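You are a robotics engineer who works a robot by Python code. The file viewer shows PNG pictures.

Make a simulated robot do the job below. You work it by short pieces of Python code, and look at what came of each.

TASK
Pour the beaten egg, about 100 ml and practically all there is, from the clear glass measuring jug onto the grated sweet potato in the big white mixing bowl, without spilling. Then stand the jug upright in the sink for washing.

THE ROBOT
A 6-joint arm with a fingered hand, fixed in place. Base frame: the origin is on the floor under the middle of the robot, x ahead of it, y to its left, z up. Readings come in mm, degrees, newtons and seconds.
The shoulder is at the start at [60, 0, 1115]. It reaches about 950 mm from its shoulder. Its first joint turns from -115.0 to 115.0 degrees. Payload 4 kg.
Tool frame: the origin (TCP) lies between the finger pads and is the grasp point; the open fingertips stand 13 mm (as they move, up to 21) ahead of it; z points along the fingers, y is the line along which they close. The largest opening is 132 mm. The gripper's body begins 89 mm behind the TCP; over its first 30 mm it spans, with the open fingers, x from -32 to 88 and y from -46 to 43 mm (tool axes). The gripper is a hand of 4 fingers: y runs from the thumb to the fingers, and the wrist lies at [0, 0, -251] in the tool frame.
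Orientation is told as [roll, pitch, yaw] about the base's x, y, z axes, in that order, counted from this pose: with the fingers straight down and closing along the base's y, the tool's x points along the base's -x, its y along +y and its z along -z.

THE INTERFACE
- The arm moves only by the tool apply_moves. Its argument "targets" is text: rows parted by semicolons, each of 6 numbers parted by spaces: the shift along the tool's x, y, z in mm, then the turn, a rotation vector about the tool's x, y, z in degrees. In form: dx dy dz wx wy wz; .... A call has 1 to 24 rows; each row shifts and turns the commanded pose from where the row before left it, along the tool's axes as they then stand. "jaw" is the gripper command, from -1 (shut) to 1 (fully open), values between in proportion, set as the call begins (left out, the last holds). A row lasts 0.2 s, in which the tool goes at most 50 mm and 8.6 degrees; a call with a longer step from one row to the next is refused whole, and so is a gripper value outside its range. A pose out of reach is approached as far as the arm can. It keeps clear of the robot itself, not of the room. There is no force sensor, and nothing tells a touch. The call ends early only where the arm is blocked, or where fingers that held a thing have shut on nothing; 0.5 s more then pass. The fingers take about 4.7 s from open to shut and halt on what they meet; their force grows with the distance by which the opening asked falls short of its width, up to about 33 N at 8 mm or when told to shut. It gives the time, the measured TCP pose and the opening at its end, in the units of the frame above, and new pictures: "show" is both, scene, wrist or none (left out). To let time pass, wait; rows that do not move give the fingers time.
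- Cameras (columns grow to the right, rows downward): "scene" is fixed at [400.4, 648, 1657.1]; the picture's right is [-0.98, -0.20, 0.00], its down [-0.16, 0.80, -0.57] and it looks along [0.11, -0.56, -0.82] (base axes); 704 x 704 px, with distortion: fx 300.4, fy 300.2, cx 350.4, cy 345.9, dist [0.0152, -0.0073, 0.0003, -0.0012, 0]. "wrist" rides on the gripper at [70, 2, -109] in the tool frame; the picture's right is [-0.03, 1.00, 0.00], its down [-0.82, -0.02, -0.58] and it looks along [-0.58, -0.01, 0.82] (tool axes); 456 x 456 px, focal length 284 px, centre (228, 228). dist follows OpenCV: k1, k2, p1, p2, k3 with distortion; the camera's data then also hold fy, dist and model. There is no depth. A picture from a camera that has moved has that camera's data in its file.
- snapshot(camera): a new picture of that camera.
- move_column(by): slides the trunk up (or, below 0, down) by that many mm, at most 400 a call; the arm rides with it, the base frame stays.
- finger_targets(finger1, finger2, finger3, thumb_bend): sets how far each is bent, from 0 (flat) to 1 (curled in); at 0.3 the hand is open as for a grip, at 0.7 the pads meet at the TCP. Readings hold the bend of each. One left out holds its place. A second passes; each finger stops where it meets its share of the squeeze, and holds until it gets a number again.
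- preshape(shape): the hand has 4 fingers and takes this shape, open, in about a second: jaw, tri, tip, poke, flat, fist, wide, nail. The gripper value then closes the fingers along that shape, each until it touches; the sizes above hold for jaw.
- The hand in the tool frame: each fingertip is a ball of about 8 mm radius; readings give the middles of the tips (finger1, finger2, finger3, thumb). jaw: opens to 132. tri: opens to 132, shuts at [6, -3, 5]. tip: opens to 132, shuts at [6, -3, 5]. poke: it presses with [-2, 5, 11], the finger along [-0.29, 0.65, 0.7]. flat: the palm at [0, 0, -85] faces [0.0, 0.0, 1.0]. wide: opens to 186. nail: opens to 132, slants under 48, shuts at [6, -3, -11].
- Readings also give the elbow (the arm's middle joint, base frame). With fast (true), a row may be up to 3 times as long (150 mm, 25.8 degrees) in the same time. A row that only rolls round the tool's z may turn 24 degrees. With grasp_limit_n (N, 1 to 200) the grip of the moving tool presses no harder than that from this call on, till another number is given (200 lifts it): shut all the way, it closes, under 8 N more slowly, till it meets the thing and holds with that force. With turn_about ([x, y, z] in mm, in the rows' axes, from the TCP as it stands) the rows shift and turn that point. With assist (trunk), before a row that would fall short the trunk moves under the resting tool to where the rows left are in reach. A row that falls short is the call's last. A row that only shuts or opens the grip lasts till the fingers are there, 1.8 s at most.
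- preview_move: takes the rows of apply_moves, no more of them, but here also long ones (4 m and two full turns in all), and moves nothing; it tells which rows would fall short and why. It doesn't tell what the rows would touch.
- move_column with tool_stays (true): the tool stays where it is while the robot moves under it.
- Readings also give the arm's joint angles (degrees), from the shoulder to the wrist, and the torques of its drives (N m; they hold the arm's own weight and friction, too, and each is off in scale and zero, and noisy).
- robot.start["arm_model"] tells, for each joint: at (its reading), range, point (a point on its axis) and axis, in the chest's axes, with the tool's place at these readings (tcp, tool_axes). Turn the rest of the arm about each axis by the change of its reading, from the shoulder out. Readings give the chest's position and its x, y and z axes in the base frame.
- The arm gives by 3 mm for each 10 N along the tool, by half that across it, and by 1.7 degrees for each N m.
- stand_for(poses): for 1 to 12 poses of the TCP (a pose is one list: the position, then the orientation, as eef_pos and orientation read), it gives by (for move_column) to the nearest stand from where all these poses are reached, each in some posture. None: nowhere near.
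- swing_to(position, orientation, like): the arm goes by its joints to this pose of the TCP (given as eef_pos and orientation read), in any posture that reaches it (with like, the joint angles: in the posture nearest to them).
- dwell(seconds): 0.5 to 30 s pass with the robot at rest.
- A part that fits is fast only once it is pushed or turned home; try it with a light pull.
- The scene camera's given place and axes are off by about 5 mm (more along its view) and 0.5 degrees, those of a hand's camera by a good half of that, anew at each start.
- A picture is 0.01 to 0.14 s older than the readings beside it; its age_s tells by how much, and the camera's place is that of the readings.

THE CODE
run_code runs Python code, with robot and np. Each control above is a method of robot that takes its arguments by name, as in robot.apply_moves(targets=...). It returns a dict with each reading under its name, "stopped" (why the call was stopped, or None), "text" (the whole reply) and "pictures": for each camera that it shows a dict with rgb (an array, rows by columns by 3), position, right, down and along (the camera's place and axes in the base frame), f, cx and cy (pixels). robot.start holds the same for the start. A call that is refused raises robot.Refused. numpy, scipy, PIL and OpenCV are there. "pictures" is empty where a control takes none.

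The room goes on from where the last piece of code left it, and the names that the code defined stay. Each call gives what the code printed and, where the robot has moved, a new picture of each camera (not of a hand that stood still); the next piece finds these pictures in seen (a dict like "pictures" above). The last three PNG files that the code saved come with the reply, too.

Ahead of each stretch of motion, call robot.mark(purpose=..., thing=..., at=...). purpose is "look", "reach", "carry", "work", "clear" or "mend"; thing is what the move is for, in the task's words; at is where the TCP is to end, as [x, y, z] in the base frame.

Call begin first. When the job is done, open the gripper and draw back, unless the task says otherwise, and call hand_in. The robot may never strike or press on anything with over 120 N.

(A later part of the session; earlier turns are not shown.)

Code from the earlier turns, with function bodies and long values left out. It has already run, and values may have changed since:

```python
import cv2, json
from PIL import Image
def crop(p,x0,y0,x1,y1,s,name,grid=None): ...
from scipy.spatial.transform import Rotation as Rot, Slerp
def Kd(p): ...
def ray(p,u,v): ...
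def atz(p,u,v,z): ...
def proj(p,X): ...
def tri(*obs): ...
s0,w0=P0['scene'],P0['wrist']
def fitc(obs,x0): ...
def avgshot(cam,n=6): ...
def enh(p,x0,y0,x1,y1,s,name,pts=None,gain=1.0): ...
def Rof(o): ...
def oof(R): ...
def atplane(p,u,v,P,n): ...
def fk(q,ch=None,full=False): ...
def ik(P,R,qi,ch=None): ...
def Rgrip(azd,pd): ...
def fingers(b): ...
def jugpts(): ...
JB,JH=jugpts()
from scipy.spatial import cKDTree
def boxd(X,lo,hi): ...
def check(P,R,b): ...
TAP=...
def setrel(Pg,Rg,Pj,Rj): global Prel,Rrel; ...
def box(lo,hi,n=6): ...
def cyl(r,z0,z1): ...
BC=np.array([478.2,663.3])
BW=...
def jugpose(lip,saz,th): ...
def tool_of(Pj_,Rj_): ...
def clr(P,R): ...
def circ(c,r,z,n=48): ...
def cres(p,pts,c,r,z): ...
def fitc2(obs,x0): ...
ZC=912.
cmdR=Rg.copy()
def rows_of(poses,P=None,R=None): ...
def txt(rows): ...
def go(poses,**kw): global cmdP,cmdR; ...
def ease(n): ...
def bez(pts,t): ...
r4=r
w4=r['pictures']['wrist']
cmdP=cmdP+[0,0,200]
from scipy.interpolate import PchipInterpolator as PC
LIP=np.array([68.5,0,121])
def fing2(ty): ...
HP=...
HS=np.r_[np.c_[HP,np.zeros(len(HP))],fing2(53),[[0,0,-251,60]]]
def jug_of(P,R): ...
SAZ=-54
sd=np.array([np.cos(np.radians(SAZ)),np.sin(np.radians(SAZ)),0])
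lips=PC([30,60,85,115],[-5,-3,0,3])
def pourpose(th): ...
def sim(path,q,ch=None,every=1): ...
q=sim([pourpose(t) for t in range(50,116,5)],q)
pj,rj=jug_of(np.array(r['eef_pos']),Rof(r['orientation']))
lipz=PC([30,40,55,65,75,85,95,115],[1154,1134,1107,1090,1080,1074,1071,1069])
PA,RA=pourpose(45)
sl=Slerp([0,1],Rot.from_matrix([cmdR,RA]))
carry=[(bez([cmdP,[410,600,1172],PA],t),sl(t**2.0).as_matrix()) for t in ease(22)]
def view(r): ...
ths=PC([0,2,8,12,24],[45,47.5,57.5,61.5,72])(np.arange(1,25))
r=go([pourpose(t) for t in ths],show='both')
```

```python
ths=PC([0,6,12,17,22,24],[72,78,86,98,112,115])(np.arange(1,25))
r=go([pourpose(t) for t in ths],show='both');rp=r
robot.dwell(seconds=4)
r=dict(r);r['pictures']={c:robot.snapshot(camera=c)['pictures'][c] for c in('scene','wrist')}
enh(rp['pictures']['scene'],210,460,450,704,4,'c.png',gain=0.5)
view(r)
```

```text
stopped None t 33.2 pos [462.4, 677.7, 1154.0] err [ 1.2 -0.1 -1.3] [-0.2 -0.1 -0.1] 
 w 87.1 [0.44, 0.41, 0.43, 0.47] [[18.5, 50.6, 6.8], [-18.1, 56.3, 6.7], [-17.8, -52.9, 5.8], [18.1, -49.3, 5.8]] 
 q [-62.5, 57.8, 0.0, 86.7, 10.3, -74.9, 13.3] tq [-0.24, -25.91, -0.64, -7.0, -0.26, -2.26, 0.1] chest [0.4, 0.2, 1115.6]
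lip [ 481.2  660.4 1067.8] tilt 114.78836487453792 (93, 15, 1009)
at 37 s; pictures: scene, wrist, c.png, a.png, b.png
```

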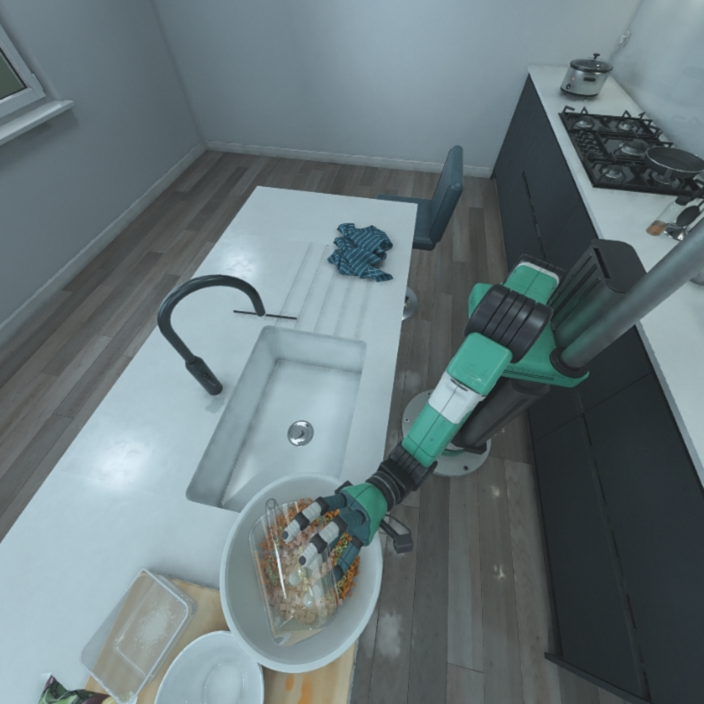

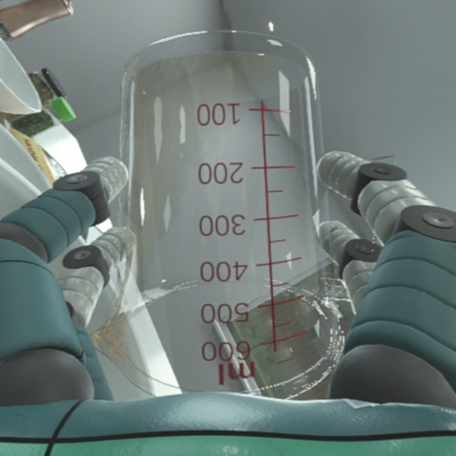

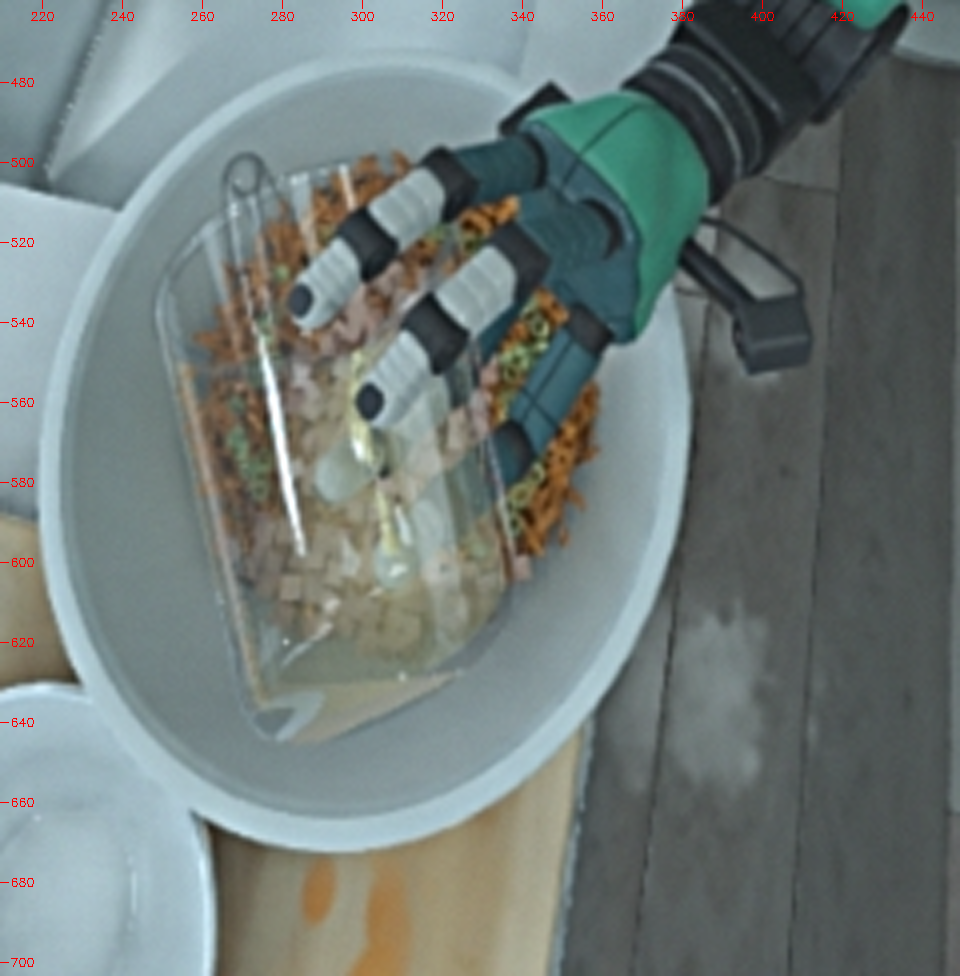

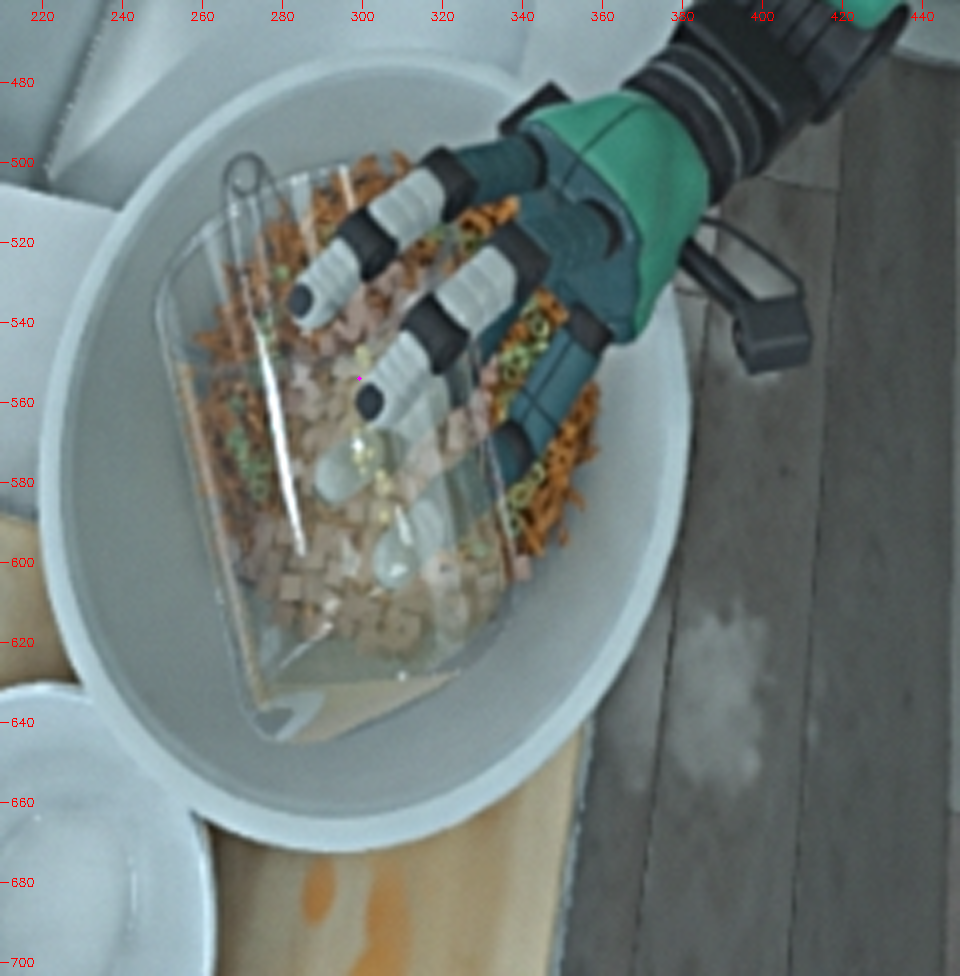

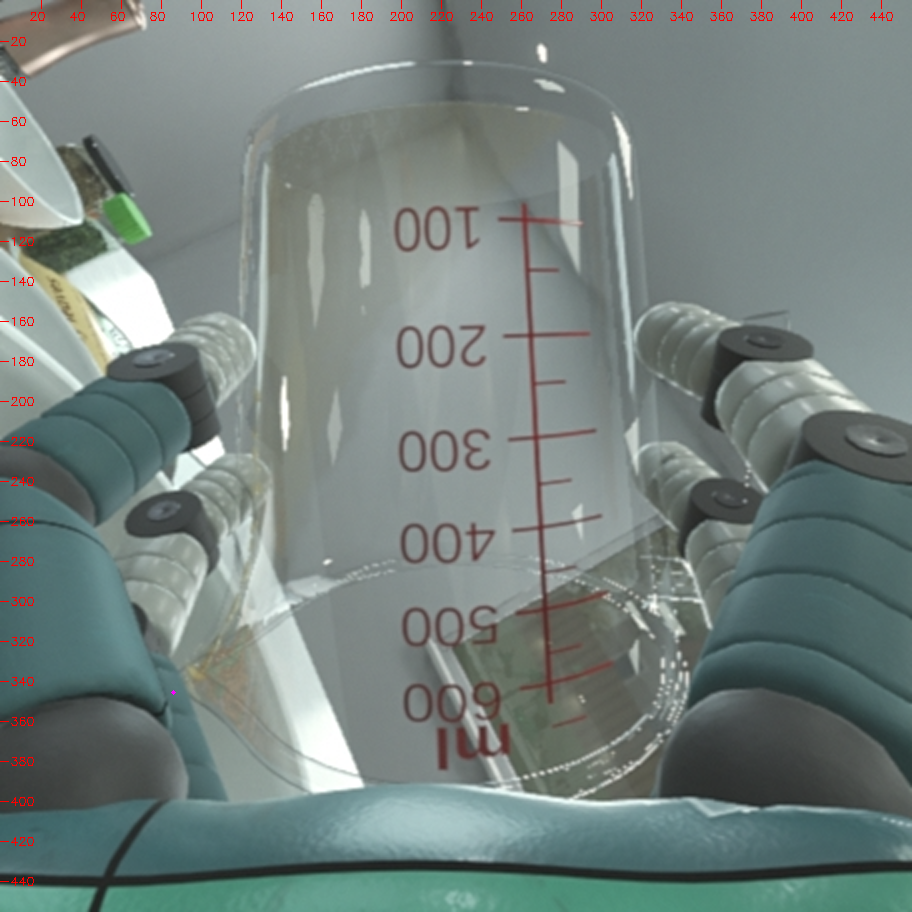

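```python
rd=robot.dwell(seconds=4)
TAPP=np.concatenate([np.linspace(a,b,12) for a,b in zip(TAP[:-1],TAP[1:])]);TT=cKDTree(TAPP)
SX0,SX1,SY0,SY1=453,785,113,614
BW2=np.r_[BW,np.concatenate([circ(BC,rr,z,180) for rr,z in((120,1020),(114,990),(105,965),(92,940),(70,915))])];BT2=cKDTree(BW2)
def counter_d(X):
    ins=np.minimum(np.minimum(X[:,0]-SX0,SX1-X[:,0]),np.minimum(X[:,1]-SY0,SY1-X[:,1]))
    h=np.maximum(np.maximum(ins,361-X[:,0]),0);return np.hypot(h,np.maximum(X[:,2]-ZC,0))
def fullclr(P,R,q,ch=None,op=False):
    _,_,pts=fk(q,ch,True)
    arm=np.r_[np.c_[np.linspace(pts[5],pts[4],12),np.full(12,50)],np.c_[np.linspace(pts[4],pts[3],5),np.full(5,62)],np.c_[np.linspace(pts[3],pts[1],12),np.full(12,55)]]
    hs=np.r_[HS,fing2(74)] if op else HS
    hand=np.c_[hs[:,:3]@R.T+P,hs[:,3]]
    J=(np.r_[JB[::3],JH]@Rrel.T+Prel)@R.T+P;J=np.c_[J,np.zeros(len(J))]
    return {n:(round((counter_d(A[:,:3])-A[:,3]).min()),round((BT2.query(A[:,:3])[0]-A[:,3]).min()),round((TT.query(A[:,:3])[0]-A[:,3]).min()-14)) for n,A in(('jug',J),('hand',hand),('arm',arm))}
def sim2(path,q,ch=None,op=False):
    for i,(P,R) in enumerate(path):
        qn,e=ik(P,R,q,ch);pj,rj=jug_of(P,R);lp=pj+rj@LIP
        print(i,P,'t',round(np.degrees(np.arccos(min(1,rj[2,2])))),'lipr',round(np.linalg.norm(lp[:2]-BC)),list(fullclr(P,R,qn,ch,op).values()),qn.round(),'dq',round(np.abs(qn-q).max()),round(e,1))
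        q=qn
    return q
SP=np.array([672.,482]);SAZ2=-42;ZF=710
Pend,Rend=tool_of(np.r_[SP,ZF],Rot.from_euler('z',SAZ2,degrees=True).as_matrix());print(Pend,oof(Rend))
kn=[0,1,6,10,15,20,24]
KP=np.array([cmdP,cmdP+[-1.5,2,0],[438,706,1148],[456,690,1152],[556,590,1150],[650,497,1128],[Pend[0],Pend[1],1060]])
fP=PC(kn,KP);fth=PC([0,1,6,10,15,19,22,24],[115,112.5,82,56,26,7,0,0]);faz=PC([0,8,22,24],[SAZ,SAZ,SAZ2-4,SAZ2-3])
back=[(fP(i),Rot.from_euler('ZY',[float(faz(i)),float(fth(i))],degrees=True).as_matrix()@Rrel.T) for i in range(1,25)]
q=sim2(back,np.array(rd['joint angles']))
down=[(np.r_[Pend[:2],1060+(Pend[2]+35-1060)*t],Rot.from_euler('z',SAZ2-3*(1-t),degrees=True).as_matrix()@Rrel.T) for t in ease(13)]
q=sim2(down+[(Pend,Rend)],q)
print(robot.preview_move(targets=txt(rows_of(back)))['text'])
```

```text
[669.  477.6 772.1] [  0.5 -67.8  60. ]
0 [ 459.7  679.8 1155.3] t 112 lipr 4 [(157, 95, 398), (107, 17, 389), (117, 57, 391)] [-62.  57.   0.  87.   9. -74.  12.] dq 2 0.0
1 [ 456.2  684.2 1154.6] t 108 lipr 5 [(159, 92, 408), (111, 19, 389), (121, 58, 392)] [-62.  57.   0.  87.   8. -72.   8.] dq 4 0.0
2 [ 450.6  690.9 1152.7] t 102 lipr 4 [(161, 82, 423), (117, 22, 389), (127, 61, 394)] [-63.  56.   0.  87.   7. -70.   3.] dq 5 0.0
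3 [ 444.7  698.  1150.6] t 96 lipr 4 [(164, 72, 436), (125, 26, 391), (135, 64, 396)] [-63.  55.   0.  88.   6. -66.  -3.] dq 6 0.0
4 [ 439.9  703.7 1148.8] t 89 lipr 6 [(169, 62, 445), (135, 28, 391), (145, 68, 397)] [-63.  54.   0.  88.   4. -63.  -9.] dq 6 0.0
5 [ 438.  706. 1148.] t 82 lipr 10 [(175, 55, 446), (145, 31, 389), (155, 74, 396)] [-63.  53.   0.  88.   3. -59. -14.] dq 5 0.0
6 [ 439.5  704.7 1148.6] t 76 lipr 18 [(183, 52, 441), (156, 35, 383), (166, 81, 391)] [-62.  51.   0.  89.   2. -56. -19.] dq 5 0.0
7 [ 443.4  701.3 1150. ] t 69 lipr 28 [(179, 54, 431), (162, 41, 376), (178, 90, 385)] [-61.  50.   0.  89.   0. -52. -24.] dq 5 0.0
8 [ 449.1  696.2 1151.4] t 62 lipr 40 [(175, 61, 419), (167, 49, 368), (191, 100, 377)] [-60.  48.   0.  89.  -1. -48. -29.] dq 5 0.0
9 [ 456.  690. 1152.] t 56 lipr 52 [(172, 68, 406), (170, 47, 358), (203, 109, 368)] [-59.  47.   0.  89.  -3. -44. -34.] dq 5 0.0
10 [ 467.9  678.5 1151.9] t 50 lipr 71 [(169, 77, 388), (173, 45, 342), (213, 119, 352)] [-58.  45.   0.  90.  -6. -40. -37.] dq 4 0.0
11 [ 487.1  659.4 1151.6] t 43 lipr 99 [(167, 88, 359), (177, 44, 316), (224, 131, 326)] [-55.  44.   0.  91. -10. -37. -40.] dq 5 0.0
12 [ 510.3  636.  1151.2] t 37 lipr 132 [(166, 84, 326), (179, 45, 286), (234, 146, 296)] [-52.  42.   0.  91. -16. -34. -41.] dq 6 0.0
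13 [ 534.3  611.7 1150.7] t 31 lipr 165 [(165, 55, 293), (180, 49, 256), (243, 162, 266)] [-48.  41.   0.  91. -23. -32. -41.] dq 7 0.0
14 [ 556.  590. 1150.] t 26 lipr 194 [(167, 32, 263), (182, 57, 230), (251, 178, 240)] [-45.  41.   0.  91. -30. -30. -41.] dq 7 0.0
15 [ 577.   569.2 1148.4] t 21 lipr 221 [(170, 35, 236), (186, 72, 205), (257, 193, 215)] [-42.  41.   0.  90. -36. -28. -41.] dq 7 0.0
16 [ 599.5  547.  1145.2] t 15 lipr 249 [(173, 43, 207), (193, 87, 179), (262, 208, 189)] [-40.  41.   0.  89. -43. -27. -40.] dq 7 0.0
17 [ 620.9  525.9 1140.5] t 11 lipr 276 [(175, 43, 181), (197, 78, 154), (265, 222, 164)] [-37.  41.   0.  87. -50. -26. -39.] dq 6 0.0
18 [ 638.6  508.4 1134.7] t 7 lipr 298 [(173, 53, 159), (199, 76, 133), (266, 233, 143)] [-34.  42.   0.  86. -55. -26. -39.] dq 5 0.0
19 [ 650.  497. 1128.] t 4 lipr 311 [(171, 52, 146), (200, 77, 119), (265, 239, 129)] [-33.  43.   0.  85. -58. -26. -40.] dq 3 0.0
20 [ 657.2  489.7 1117.6] t 1 lipr 318 [(164, 45, 138), (196, 76, 110), (259, 240, 120)] [-32.  44.   0.  85. -58. -27. -43.] dq 3 0.0
21 [ 663.2  483.6 1101.7] t 0 lipr 326 [(150, 39, 131), (180, 74, 100), (246, 238, 110)] [-31.  45.   0.  85. -57. -28. -46.] dq 3 0.0
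22 [ 667.5  479.3 1082. ] t 0 lipr 332 [(131, 36, 126), (160, 71, 91), (229, 233, 101)] [-30.  47.   0.  85. -56. -30. -48.] dq 2 0.0
23 [ 669.   477.6 1060. ] t 0 lipr 334 [(112, 34, 124), (139, 70, 87), (209, 227, 97)] [-30.  49.   0.  85. -54. -32. -51.] dq 3 0.0
0 [ 669.   477.6 1055.7] t 0 lipr 334 [(109, 33, 124), (136, 70, 87), (206, 225, 97)] [-30.  50.   0.  85. -54. -32. -52.] dq 1 0.0
1 [ 669.   477.6 1043.9] t 0 lipr 334 [(100, 31, 123), (126, 68, 86), (195, 221, 96)] [-30.  51.   0.  86. -52. -33. -54.] dq 2 0.0
2 [ 669.   477.6 1025.8] t 0 lipr 334 [(89, 30, 123), (111, 66, 85), (178, 216, 96)] [-30.  53.   0.  86. -50. -34. -56.] dq 2 0.0
3 [ 669.   477.6 1002.9] t 0 lipr 334 [(78, 32, 123), (93, 68, 86), (158, 212, 96)] [-30.  55.   0.  85. -49. -36. -59.] dq 3 0.0
4 [669.  477.6 976.5] t 0 lipr 334 [(72, 45, 123), (77, 79, 91), (135, 209, 101)] [-30.  58.   0.  85. -47. -38. -61.] dq 3 0.0
5 [669.  477.6 948.1] t 0 lipr 334 [(67, 50, 123), (65, 87, 100), (112, 208, 110)] [-30.  61.   0.  84. -45. -39. -64.] dq 3 0.0
6 [669.  477.6 919. ] t 0 lipr 334 [(63, 60, 123), (59, 97, 114), (91, 211, 121)] [-29.  65.   0.  82. -44. -41. -66.] dq 3 0.0
7 [669.  477.6 890.6] t 0 lipr 334 [(61, 70, 123), (56, 106, 120), (73, 217, 131)] [-29.  68.   0.  80. -44. -42. -67.] dq 4 0.0
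8 [669.  477.6 864.2] t 0 lipr 334 [(57, 82, 123), (50, 119, 122), (60, 223, 140)] [-29.  72.   0.  78. -43. -43. -68.] dq 3 0.0
9 [669.  477.6 841.3] t 0 lipr 334 [(57, 95, 124), (43, 130, 127), (51, 228, 148)] [-29.  75.   0.  76. -43. -44. -69.] dq 3 0.0
10 [669.  477.6 823.2] t 0 lipr 334 [(57, 107, 129), (41, 141, 133), (44, 232, 154)] [-29.  77.   0.  74. -43. -45. -69.] dq 2 0.0
11 [669.  477.6 811.4] t 0 lipr 334 [(57, 115, 132), (42, 148, 138), (39, 234, 155)] [-29.  79.   0.  73. -43. -45. -69.] dq 2 0.0
12 [669.  477.6 807.1] t 0 lipr 334 [(57, 118, 134), (42, 151, 140), (38, 235, 155)] [-29.  79.   0.  72. -43. -45. -69.] dq 1 0.0
13 [669.  477.6 772.1] t 0 lipr 334 [(57, 141, 151), (42, 174, 160), (23, 240, 163)] [-29.  84.   0.  68. -43. -45. -70.] dq 5 0.0
every row is in reach
fingertips at the last pose, as now bent (base frame): [[626.0, 503.0, 1041.0], [629.0, 518.0, 1074.0], [721.0, 459.0, 1074.0], [710.0, 450.0, 1040.0]]
at 41 s; pictures: scene, wrist
```

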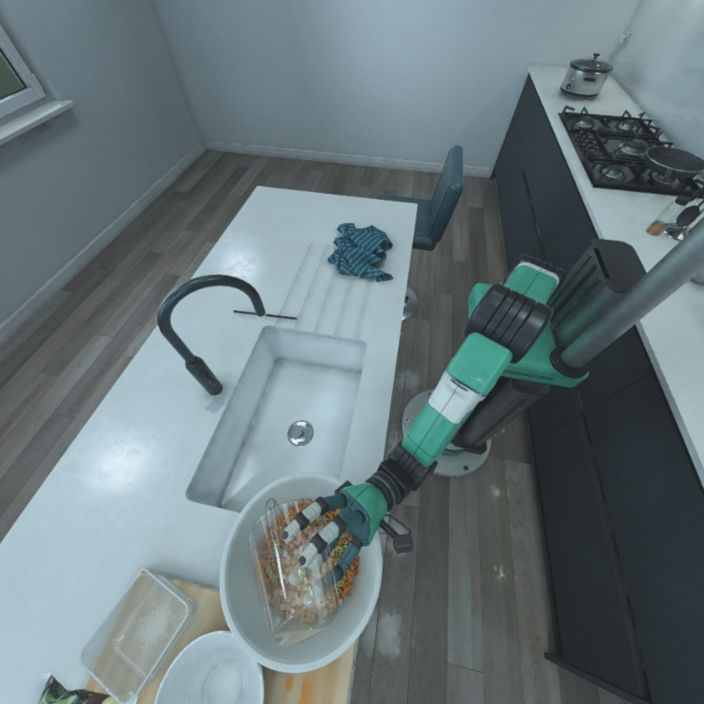

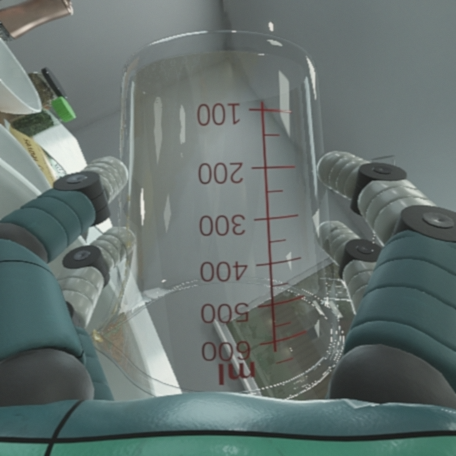

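```python
SAZ2=-36;SP=np.array([674.,480])
Pend,Rend=tool_of(np.r_[SP,ZF],Rot.from_euler('z',SAZ2,degrees=True).as_matrix())
KP[-1]=[Pend[0],Pend[1],1060];KP[-2]=[652,495,1128]
fP=PC(kn,KP);faz=PC([0,8,22,24],[SAZ,SAZ,-45,-43])
back=[(fP(i),Rot.from_euler('ZY',[float(faz(i)),float(fth(i))],degrees=True).as_matrix()@Rrel.T) for i in range(1,25)]
down=[(np.r_[Pend[:2],1060+(Pend[2]+30-1060)*t],Rot.from_euler('z',SAZ2-7*(1-t),degrees=True).as_matrix()@Rrel.T) for t in ease(14)]
q=np.array(rd['joint angles']);mn=[]
for P,R in back+down+[(Pend,Rend)]:
    qn,e=ik(P,R,q);mn.append(np.r_[np.ravel(list(fullclr(P,R,qn).values())),-np.abs(qn-q).max(),-e]);q=qn
mn=np.array(mn);print(mn.min(0),mn[-1])
assert mn[:,:9].min()>14 and mn[:,9].min()>-10
robot.mark(purpose="carry",thing="clear glass measuring jug, to stand upright in the sink",at=[float(v) for v in Pend])
r=go(back,show='both');r6=r
if r['stopped'] is None and r['gripper_width']>83 and np.linalg.norm(np.array(r['eef_pos'])-cmdP)<6:
    r=go(down,show='both');r7=r
enh(r6['pictures']['scene'],200,440,420,704,4,'a.png',gain=0.3)
enh(r['pictures']['wrist'],0,0,456,228,3,'b.png',gain=1.5)
```

```text
[ 54.   32.  119.   50.   17.   72.   39.   57.   82.   -7.3  -0. ] [ 54.  144.  148.   50.  179.  155.   39.  255.  154.   -4.4  -0. ]
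stopped None t 46.9 pos [672.1, 476.3, 1059.2] err [ 0.6  0.9 -0.8] [-0.2 -0.1 -0.4] 
 w 87.1 [0.44, 0.41, 0.43, 0.47] [[18.5, 50.9, 4.5], [-18.1, 56.3, 6.7], [-17.8, -52.9, 5.8], [18.9, -48.8, 5.2]] 
 q [-29.2, 50.1, 0.0, 83.7, -58.8, -32.8, -48.1] tq [-0.43, -25.5, -0.38, -7.43, 0.63, -1.61, 0.17] chest [0.5, 0.2, 1115.7]
stopped None t 50.4 pos [672.2, 473.6, 799.4] err [ 0.7 -1.8 -2.7] [-0.2  0.2  0.3] 
 w 87.1 [0.44, 0.41, 0.43, 0.47] [[18.5, 50.9, 4.5], [-18.1, 56.3, 6.7], [-17.8, -52.9, 5.8], [18.9, -48.8, 5.2]] 
 q [-26.6, 82.1, 0.0, 65.9, -56.1, -45.6, -61.3] tq [-0.5, -27.66, -0.14, -6.23, 0.66, -1.97, 0.15] chest [0.6, 0.1, 1115.6]
at 50 s; pictures: scene, wrist, a.png, b.png
```

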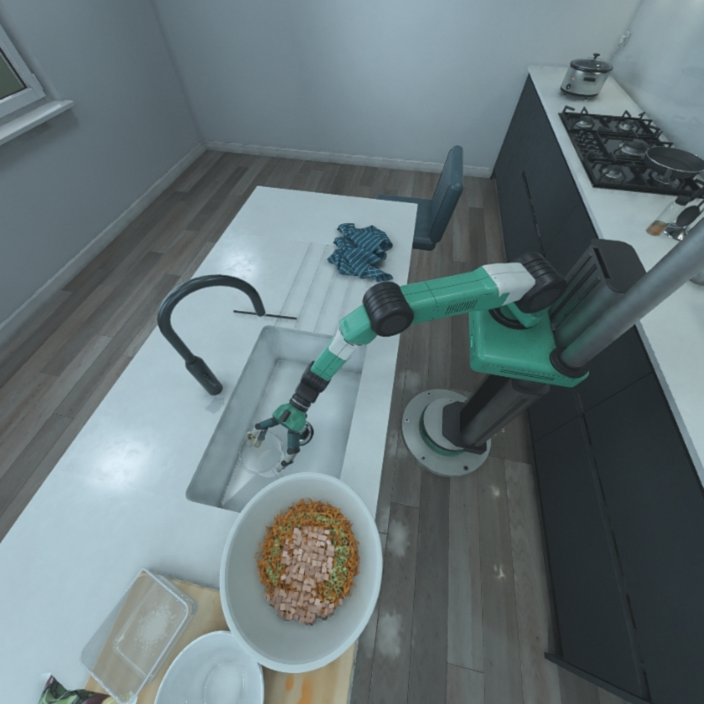

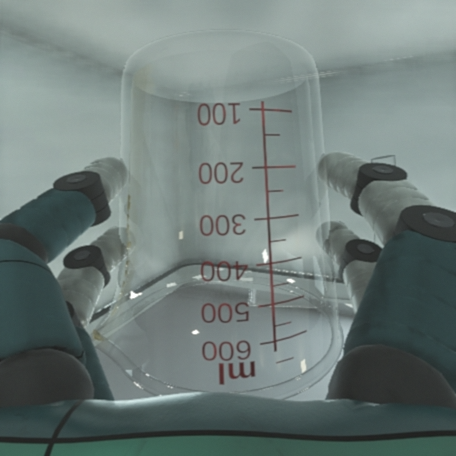

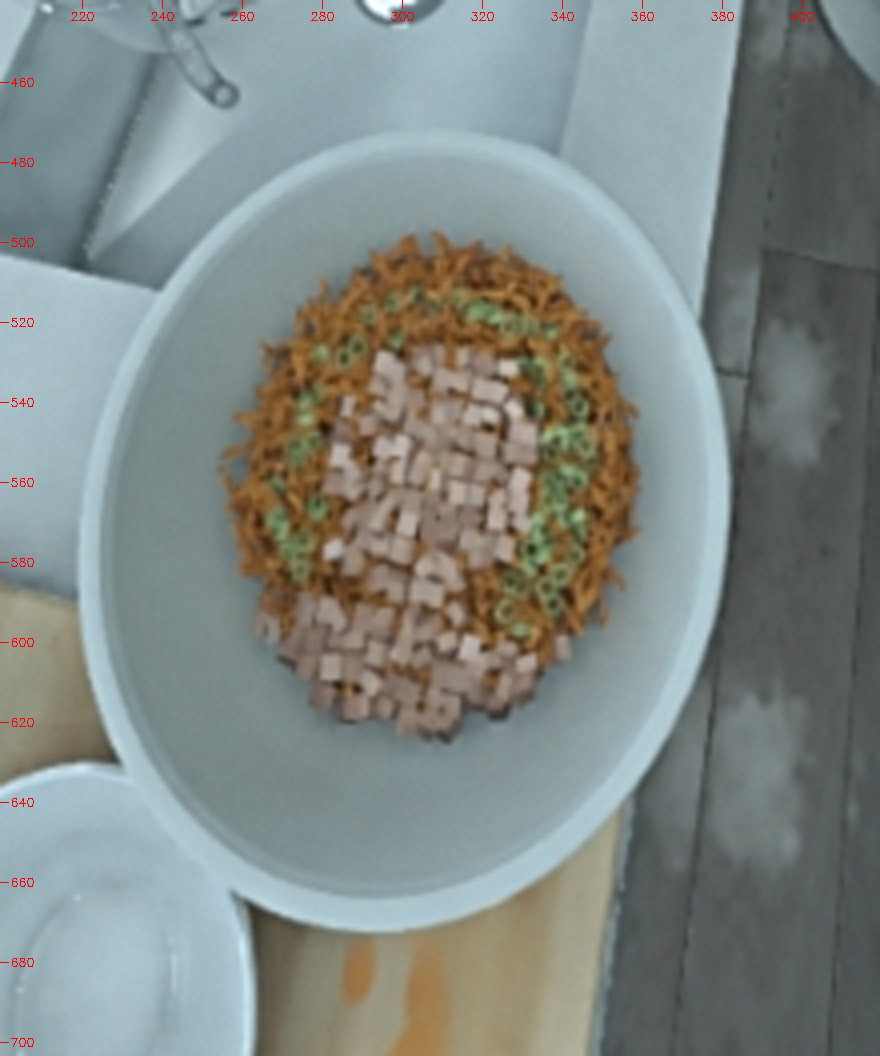

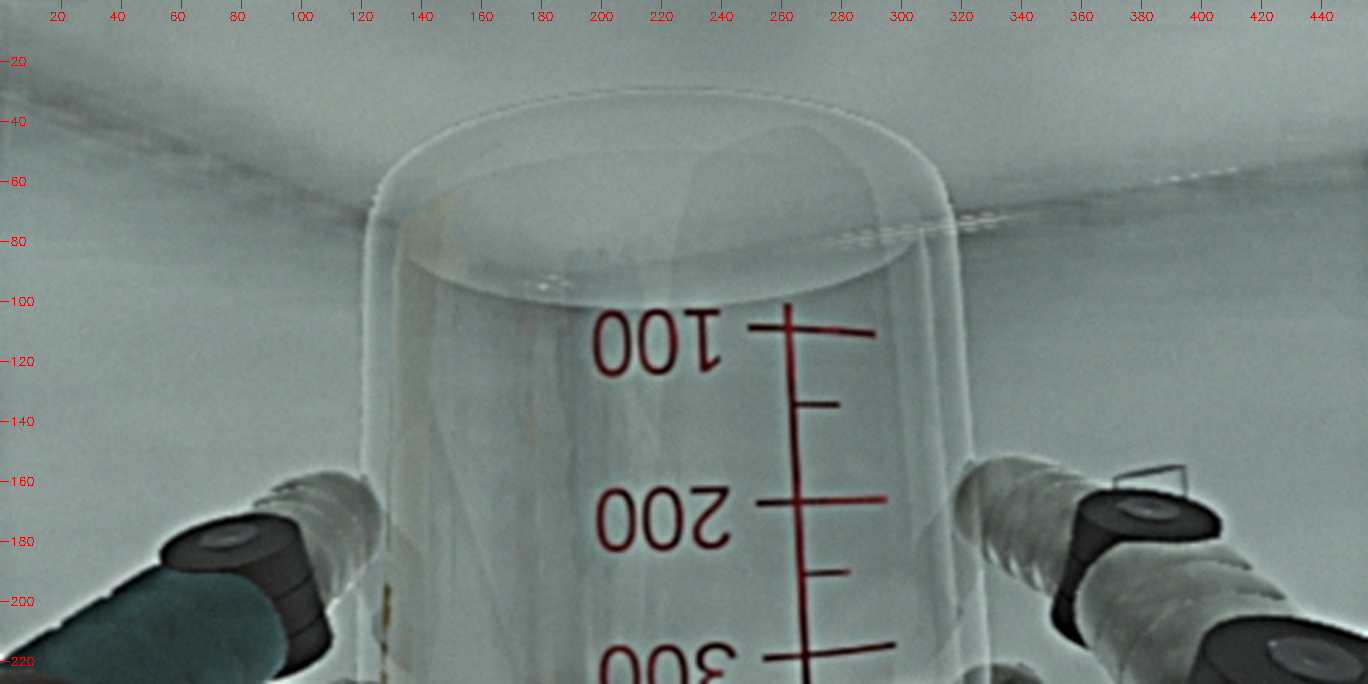

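```python
w7=r7['pictures']['wrist'];print(w7['position'])
ex,ey=np.array([1.,0,0]),np.array([0,1.,0])
for X in(778,784,790): print('x',X,[atplane(w7,*q,ex*X,ex) for q in[(5,30),(60,50),(118,71)]],[atplane(w0,*q,ex*X,ex) for q in[(230,223),(320,221)]],[atplane(s0,*q,ex*X,ex) for q in[(222,500),(235,463)]])
for Y in(604,610,616): print('y',Y,[atplane(w7,*q,ey*Y,ey) for q in[(280,79),(330,72),(400,59),(452,52)]])
print(jug_of(np.array(r7['eef_pos']),Rof(r7['orientation'])))
print('base front px then/now');
Image.fromarray(np.vstack([cv2.resize(w['rgb'][10:130,100:340],None,fx=4,fy=4,interpolation=cv2.INTER_CUBIC) for w in (w4,w7)])).save('a.png')
enh(r7['pictures']['scene'],200,300,400,520,5,'b.png',gain=0.5)
Image.fromarray(np.hstack([cv2.resize(p['rgb'][460:690,205:395],None,fx=3.5,fy=3.5,interpolation=cv2.INTER_CUBIC) for p in (s0,r7['pictures']['scene'])])).save('c.png')
```

```text
[620.7 360.  778.8]
x 778 [array([778. , 456.5, 713.9]), array([778. , 484.6, 713.7]), array([778. , 528. , 713.5])] [array([778. , 197.4, 715.7]), array([778. , 474.2, 714.9])] [array([778. , 590.7, 716.3]), array([778. , 493.3, 730.2])]
x 784 [array([784. , 460.2, 711.4]), array([784. , 489.3, 711.3]), array([784. , 534.4, 711. ])] [array([784. , 197.3, 706.9]), array([784. , 477.5, 706. ])] [array([784. , 589.8, 701.4]), array([784. , 490.8, 715.5])]
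x 790 [array([790. , 463.9, 708.9]), array([790. , 494.1, 708.8]), array([790. , 540.9, 708.5])] [array([790. , 197.3, 698.1]), array([790. , 480.8, 697.2])] [array([790. , 588.9, 686.4]), array([790. , 488.4, 700.8])]
y 604 [array([682.1, 604. , 713.8]), array([644.3, 604. , 714.1]), array([599.2, 604. , 712.5]), array([570.4, 604. , 713. ])]
y 610 [array([683.6, 610. , 712.2]), array([644.8, 610. , 712.5]), array([598.7, 610. , 710.8]), array([569.2, 610. , 711.4])]
y 616 [array([685.1, 616. , 710.6]), array([645.4, 616. , 710.9]), array([598.2, 616. , 709.2]), array([567.9, 616. , 709.7])]
(array([674.4, 478. , 737.3]), array([[ 0.8,  0.6,  0. ],
       [-0.6,  0.8,  0. ],
       [-0. , -0. ,  1. ]]))
base front px then/now
at 50 s; pictures: a.png, b.png, c.png
```

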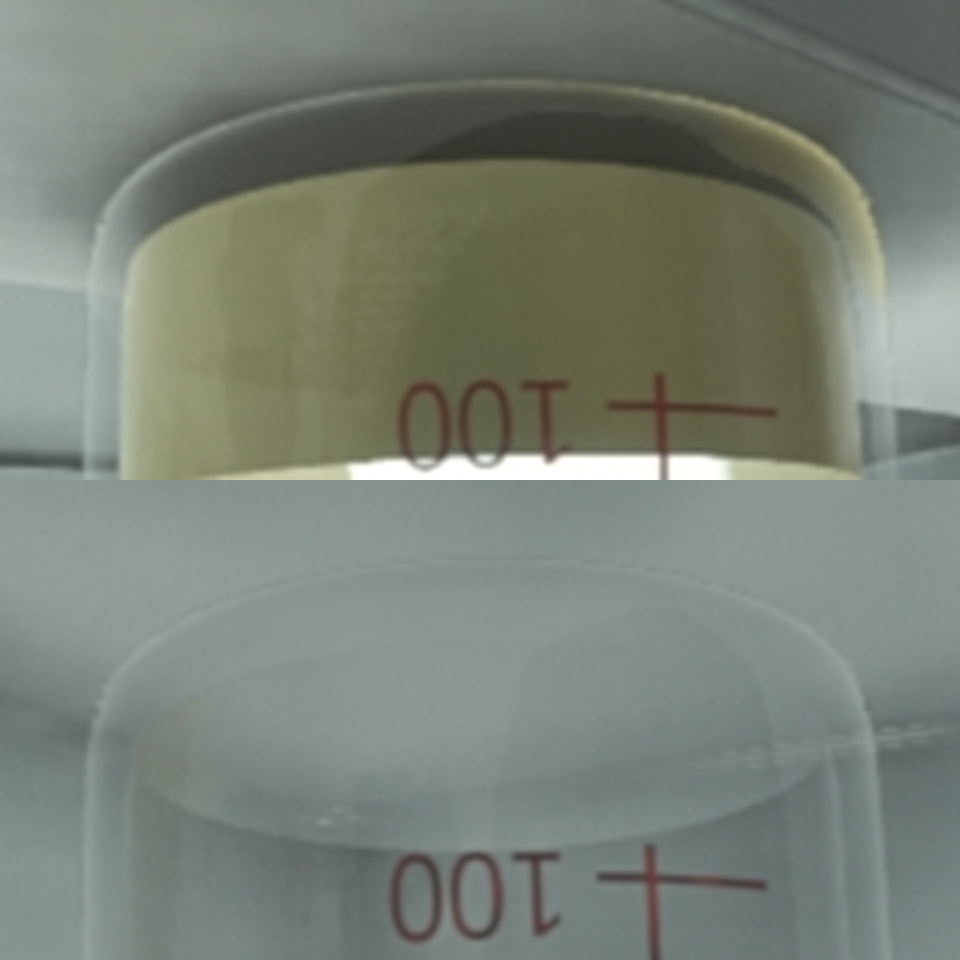

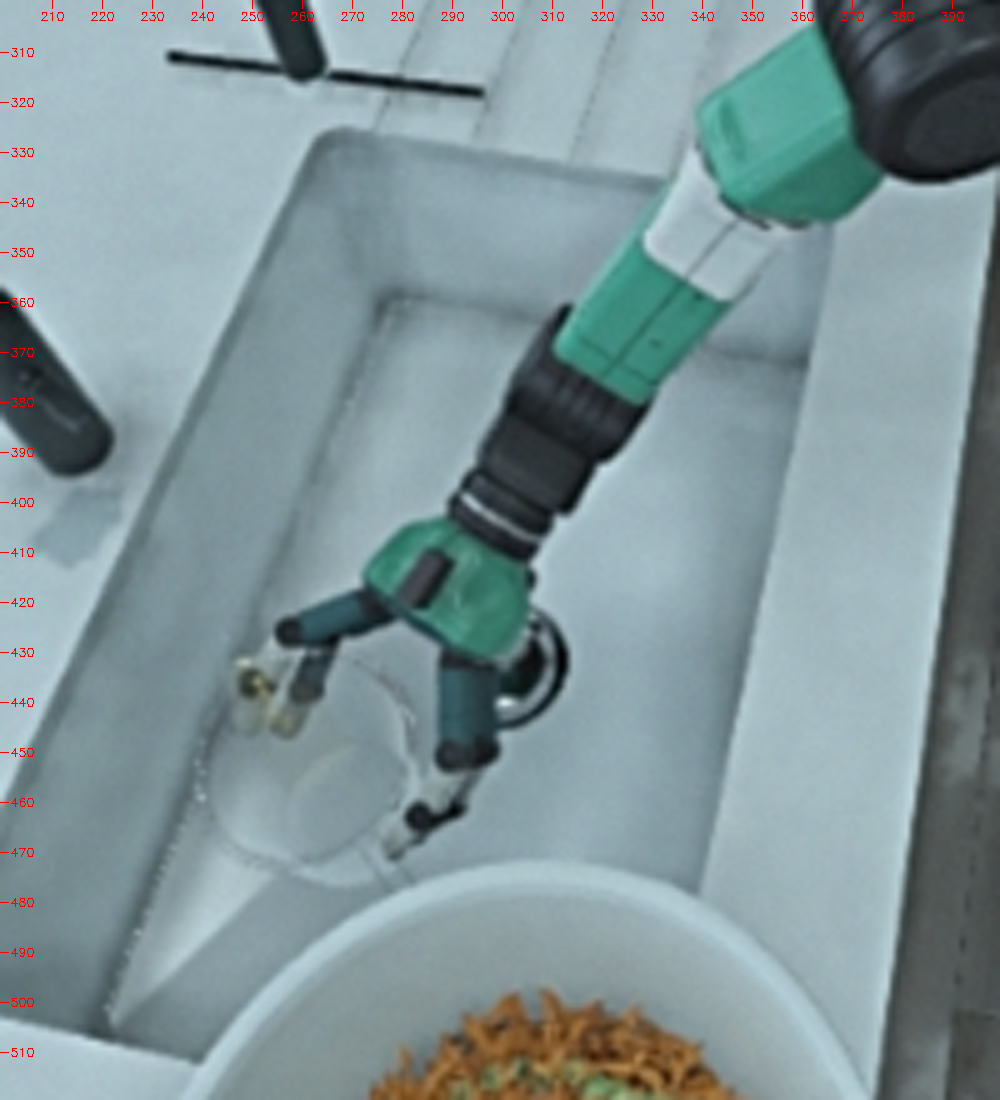

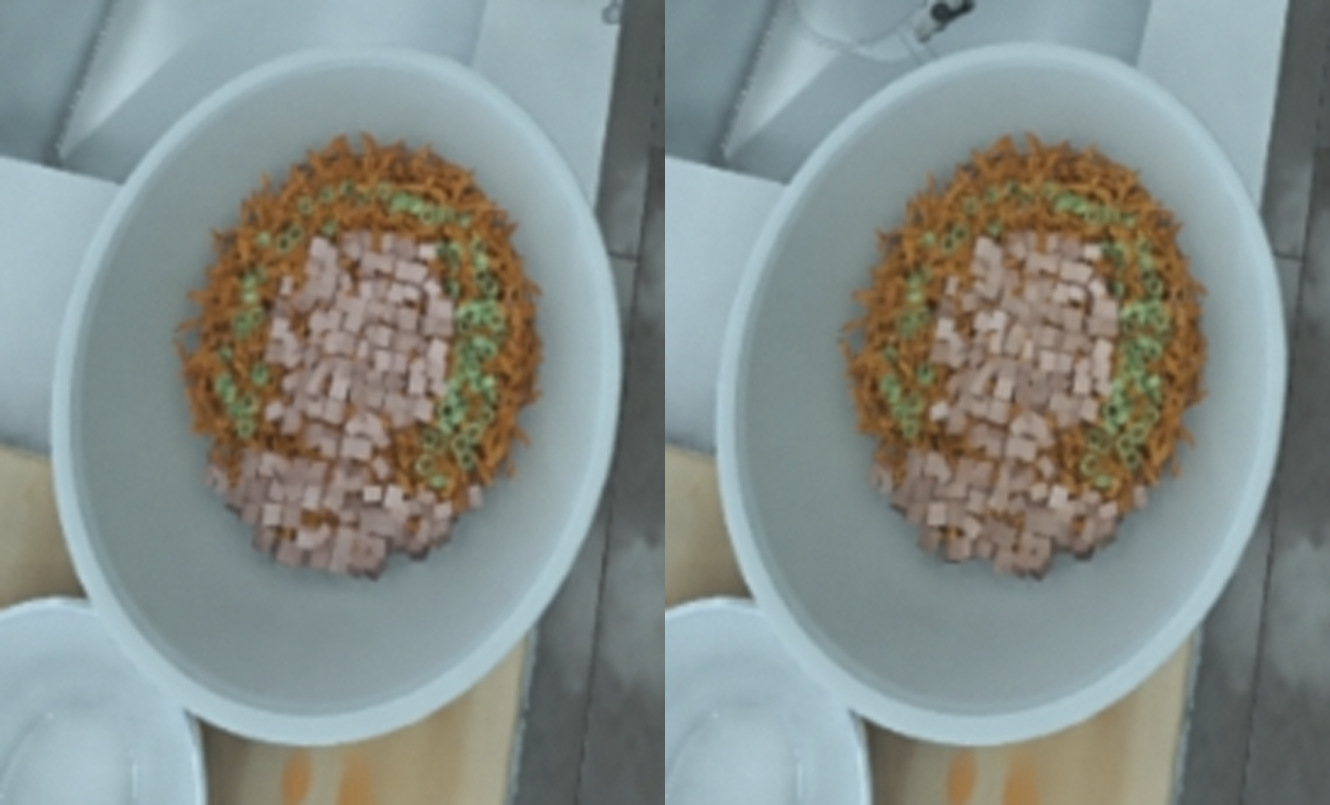

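```python
Ps=cmdP+[0,0,-28.5]
robot.mark(purpose="carry",thing="clear glass measuring jug, to stand upright in the sink",at=[float(v) for v in Ps])
p0=cmdP.copy()
r=go([(p0+(Ps-p0)*t,cmdR) for t in (0.1,0.32,0.55,0.73,0.85,0.93,0.98,1.0)],show='both');r8=r
print(jug_of(np.array(r['eef_pos']),Rof(r['orientation']))[0])
Image.fromarray(np.hstack([cv2.resize(w['rgb'],None,fx=1.6,fy=1.6) for w in (w7,r['pictures']['wrist'])])).save('a.png')
```

```text
stopped None t 52.6 pos [672.8, 474.5, 773.6] err [ 1.3 -0.9  0. ] [-0.2  0.2  0.2] 
 w 87.1 [0.44, 0.41, 0.43, 0.47] [[18.5, 50.9, 4.5], [-18.1, 56.3, 6.7], [-17.8, -52.9, 5.8], [18.9, -48.8, 5.2]] 
 q [-26.7, 86.1, 0.0, 61.9, -56.1, -45.6, -61.3] tq [0.2, -27.45, -0.7, -5.82, 0.71, -2.04, 0.12] chest [0.6, 0.2, 1115.6]
[675.1 478.9 711.5]
at 53 s; pictures: scene, wrist, a.png
```

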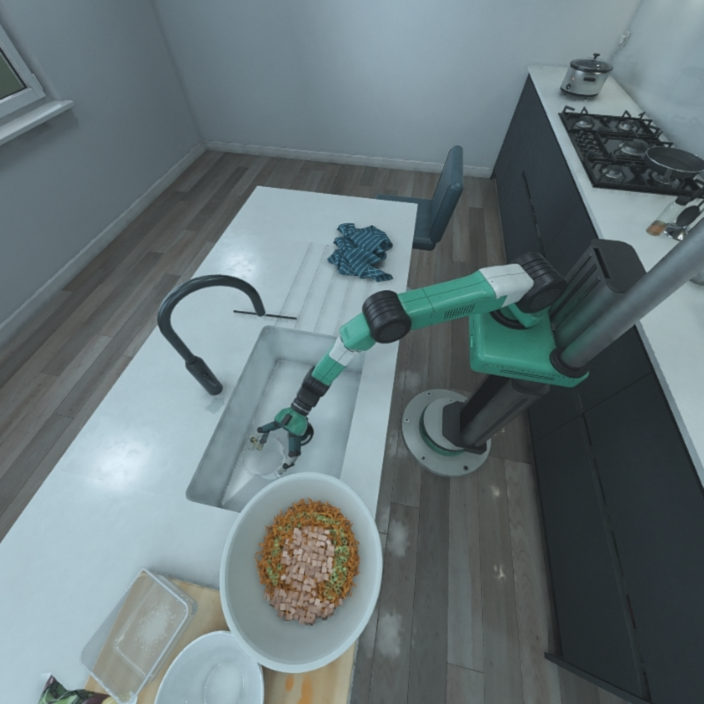

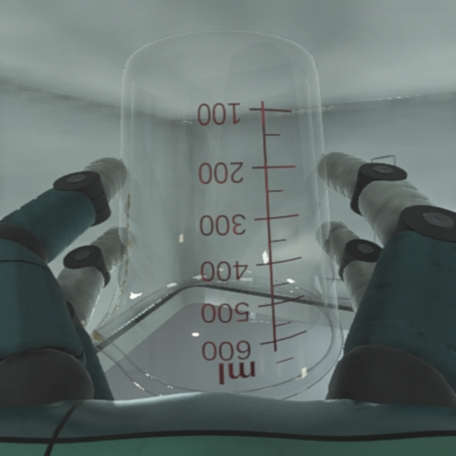

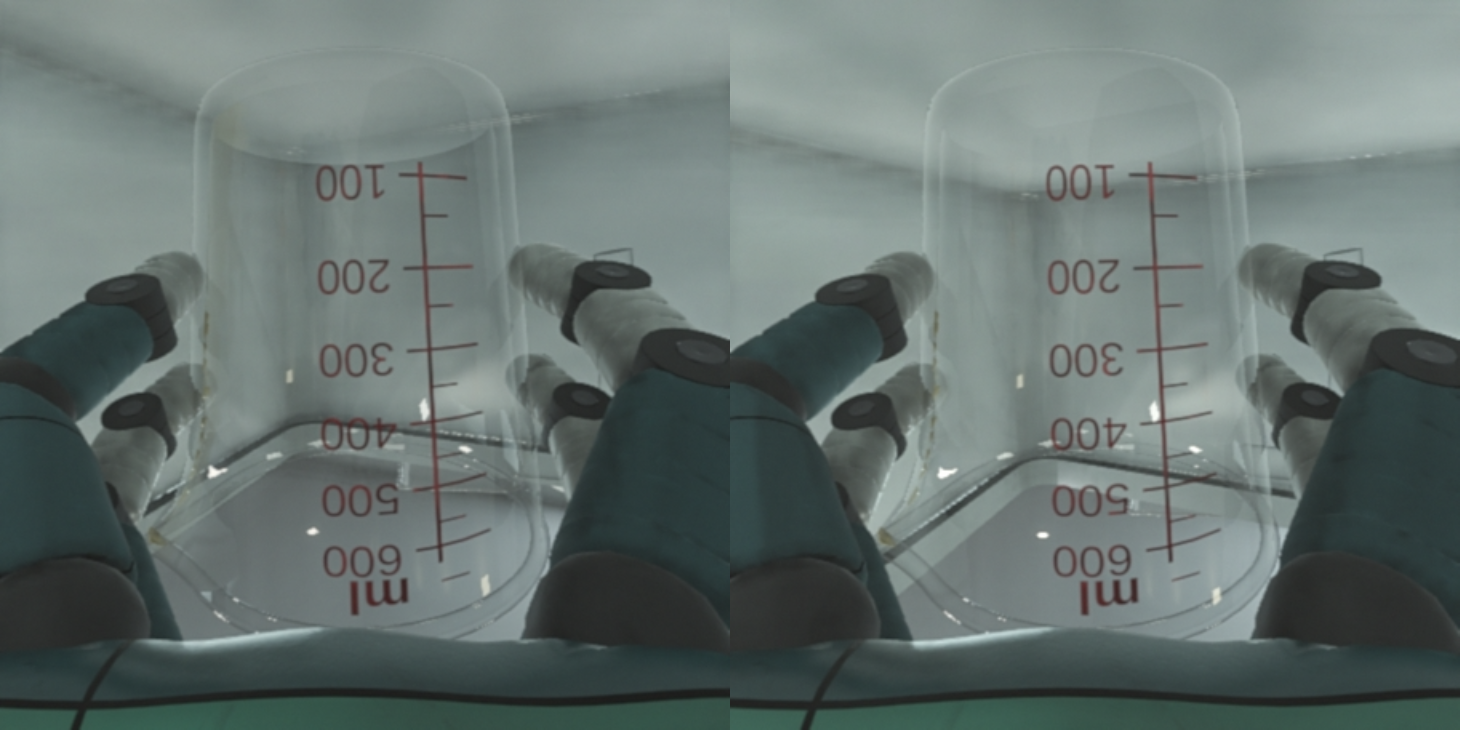

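```python
for k in range(3):
    r=go([(cmdP+[0,0,-2],cmdR),(cmdP+[0,0,-3.5],cmdR)],show='wrist')
    tq=r['joint torques']
    if tq[1]>-25.8 or tq[5]>-1.55: break
r9=r;print(jug_of(np.array(r['eef_pos']),Rof(r['orientation']))[0])
```

```text
stopped None t 53.5 pos [672.5, 473.8, 770.0] err [ 1.  -1.6 -0.1] [-0.2  0.2  0.3] 
 w 87.1 [0.44, 0.41, 0.43, 0.47] [[18.5, 50.9, 4.5], [-18.1, 56.3, 6.7], [-17.8, -52.9, 5.8], [18.9, -48.8, 5.2]] 
 q [-26.7, 86.7, 0.0, 61.2, -56.2, -45.5, -61.2] tq [-0.32, -26.56, -0.54, -5.29, 0.58, -1.66, 0.11] chest [0.5, 0.1, 1115.7]
stopped None t 54.5 pos [672.5, 474.1, 769.6] err [ 1.  -1.3  3. ] [-0.1  0.   0. ] 
 w 87.1 [0.44, 0.41, 0.43, 0.47] [[18.5, 50.9, 4.5], [-18.1, 56.3, 6.7], [-17.8, -52.9, 5.8], [17.7, -48.8, 6.4]] 
 q [-26.7, 87.0, 0.0, 60.8, -56.2, -45.6, -61.2] tq [0.14, -20.98, -0.41, -2.46, -0.09, -0.31, 0.12] chest [0.0, -0.2, 1115.7]
[675.  478.6 707.5]
at 54 s; pictures: scene, wrist
```

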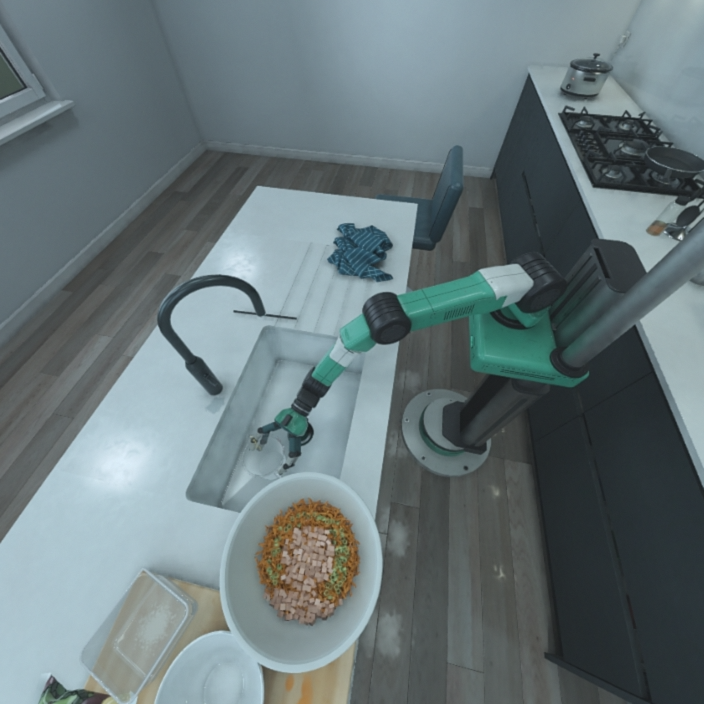

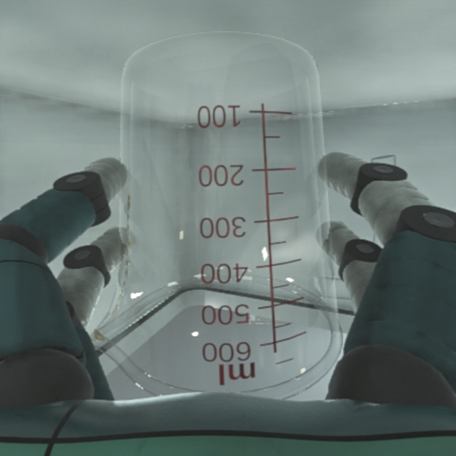

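```python
Pj,Rj=jug_of(np.array(r9['eef_pos']),Rof(r9['orientation']))
a2=cmdR[:,2].copy();a2[2]=0;a2/=np.linalg.norm(a2)
p0=cmdP.copy()
fb=PC([0,1,4,7,10,18],[0,4,36,66,82,110]);fu=PC([0,1,4,7,10,14,17,18],[0,2,14,48,120,250,322,330])
out=[(p0-float(fb(i))*a2+[0,0,float(fu(i))],cmdR.copy()) for i in range(1,19)]
JT=cKDTree(np.r_[JB,JH]@Rj.T+Pj);F=np.r_[fing2(74),np.c_[HP,np.zeros(len(HP))]]
q=np.array(r9['joint angles'])
for P,R in [(cmdP,cmdR)]+out:
    qn,e=ik(P,R,q);c=fullclr(P,R,qn,op=True)
    print(P,'jug',round((JT.query(F[:,:3]@R.T+P)[0]-F[:,3]).min(),1),c['hand'],c['arm'],qn.round(),round(np.abs(qn-q).max()));q=qn
robot.mark(purpose="clear",thing="clear glass measuring jug",at=[float(v) for v in out[-1][0]])
r=go([(cmdP,cmdR)],jaw=1,show='both')
enh(r['pictures']['scene'],220,390,330,500,8,'a.png',gain=1)
```

```text
[671.5 475.4 766.6] jug 4.5 (32, 176, 158) (36, 255, 156) [-27.  87.   0.  61. -56. -46. -62.] 1
[669.9 471.7 768.6] jug 6.1 (34, 175, 157) (37, 257, 155) [-26.  86.   0.  63. -55. -46. -63.] 1
[666.6 464.  771.5] jug 8.9 (37, 176, 155) (37, 262, 153) [-26.  85.   0.  65. -55. -48. -64.] 3
[661.8 453.  775.4] jug 13.3 (42, 178, 153) (38, 269, 151) [-25.  84.   0.  69. -54. -49. -66.] 4
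[657.2 442.3 780.6] jug 15.9 (47, 179, 150) (38, 276, 149) [-24.  82.   0.  73. -54. -51. -68.] 3
[652.9 432.4 788.6] jug 18.6 (46, 179, 144) (39, 283, 148) [-24.  80.   0.  76. -53. -52. -69.] 3
[648.7 422.7 800.3] jug 22.6 (36, 176, 138) (40, 291, 147) [-23.  78.   0.  80. -53. -53. -70.] 4
[645.2 414.8 814.6] jug 27.3 (29, 170, 131) (37, 297, 148) [-22.  76.   0.  83. -54. -53. -71.] 3
[642.7 409.1 834. ] jug 37.2 (25, 163, 121) (34, 300, 148) [-22.  73.   0.  86. -54. -54. -71.] 3
[640.7 404.3 859.2] jug 47.1 (29, 154, 111) (39, 302, 142) [-21.  69.   0.  89. -55. -54. -71.] 4
[638.9 400.1 886.6] jug 61.7 (41, 144, 104) (51, 303, 136) [-21.  65.   0.  92. -56. -53. -69.] 4
[637.2 396.2 917.2] jug 84.8 (62, 136, 104) (72, 304, 128) [-21.  61.   0.  94. -57. -52. -68.] 4
[635.5 392.4 951.6] jug 114.6 (76, 129, 101) (100, 306, 116) [-20.  57.   0.  97. -59. -51. -65.] 4
[633.9 388.7 986. ] jug 146.4 (92, 119, 77) (130, 311, 108) [-20.  52.   0.  98. -62. -50. -62.] 4
[ 632.4  385.3 1016.6] jug 175.6 (112, 114, 64) (158, 318, 106) [-20.  48.   0.  99. -64. -49. -58.] 4
[ 631.   382.1 1045. ] jug 203.1 (135, 116, 61) (185, 327, 108) [-19.  45.   0.  99. -67. -48. -55.] 4
[ 629.8  379.2 1071.1] jug 228.6 (157, 124, 61) (210, 337, 110) [-19.  42.   0.  99. -70. -47. -51.] 4
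[ 628.7  376.6 1088.6] jug 245.9 (170, 132, 61) (226, 345, 112) [-19.  40.   0.  99. -72. -46. -48.] 3
[ 627.7  374.4 1096.6] jug 254.1 (176, 135, 58) (234, 350, 115) [-19.  39.   0.  99. -73. -46. -47.] 1
stopped None t 55.9 pos [671.6, 474.2, 764.8] err [ 0.1 -1.2 -1.8] [-0.1  0.2  0.2] 
 w 131.5 [0.3, 0.3, 0.3, 0.3] [[17.6, 74.1, 5.0], [-18.3, 73.6, 6.2], [-18.2, -74.2, 4.7], [17.5, -74.4, 4.2]] 
 q [-26.7, 87.4, 0.0, 60.7, -56.1, -45.7, -61.3] tq [-0.37, -23.77, -0.55, -4.49, 0.29, -1.07, 0.09] chest [0.2, -0.1, 1115.7]
at 56 s; pictures: scene, wrist, a.png
```

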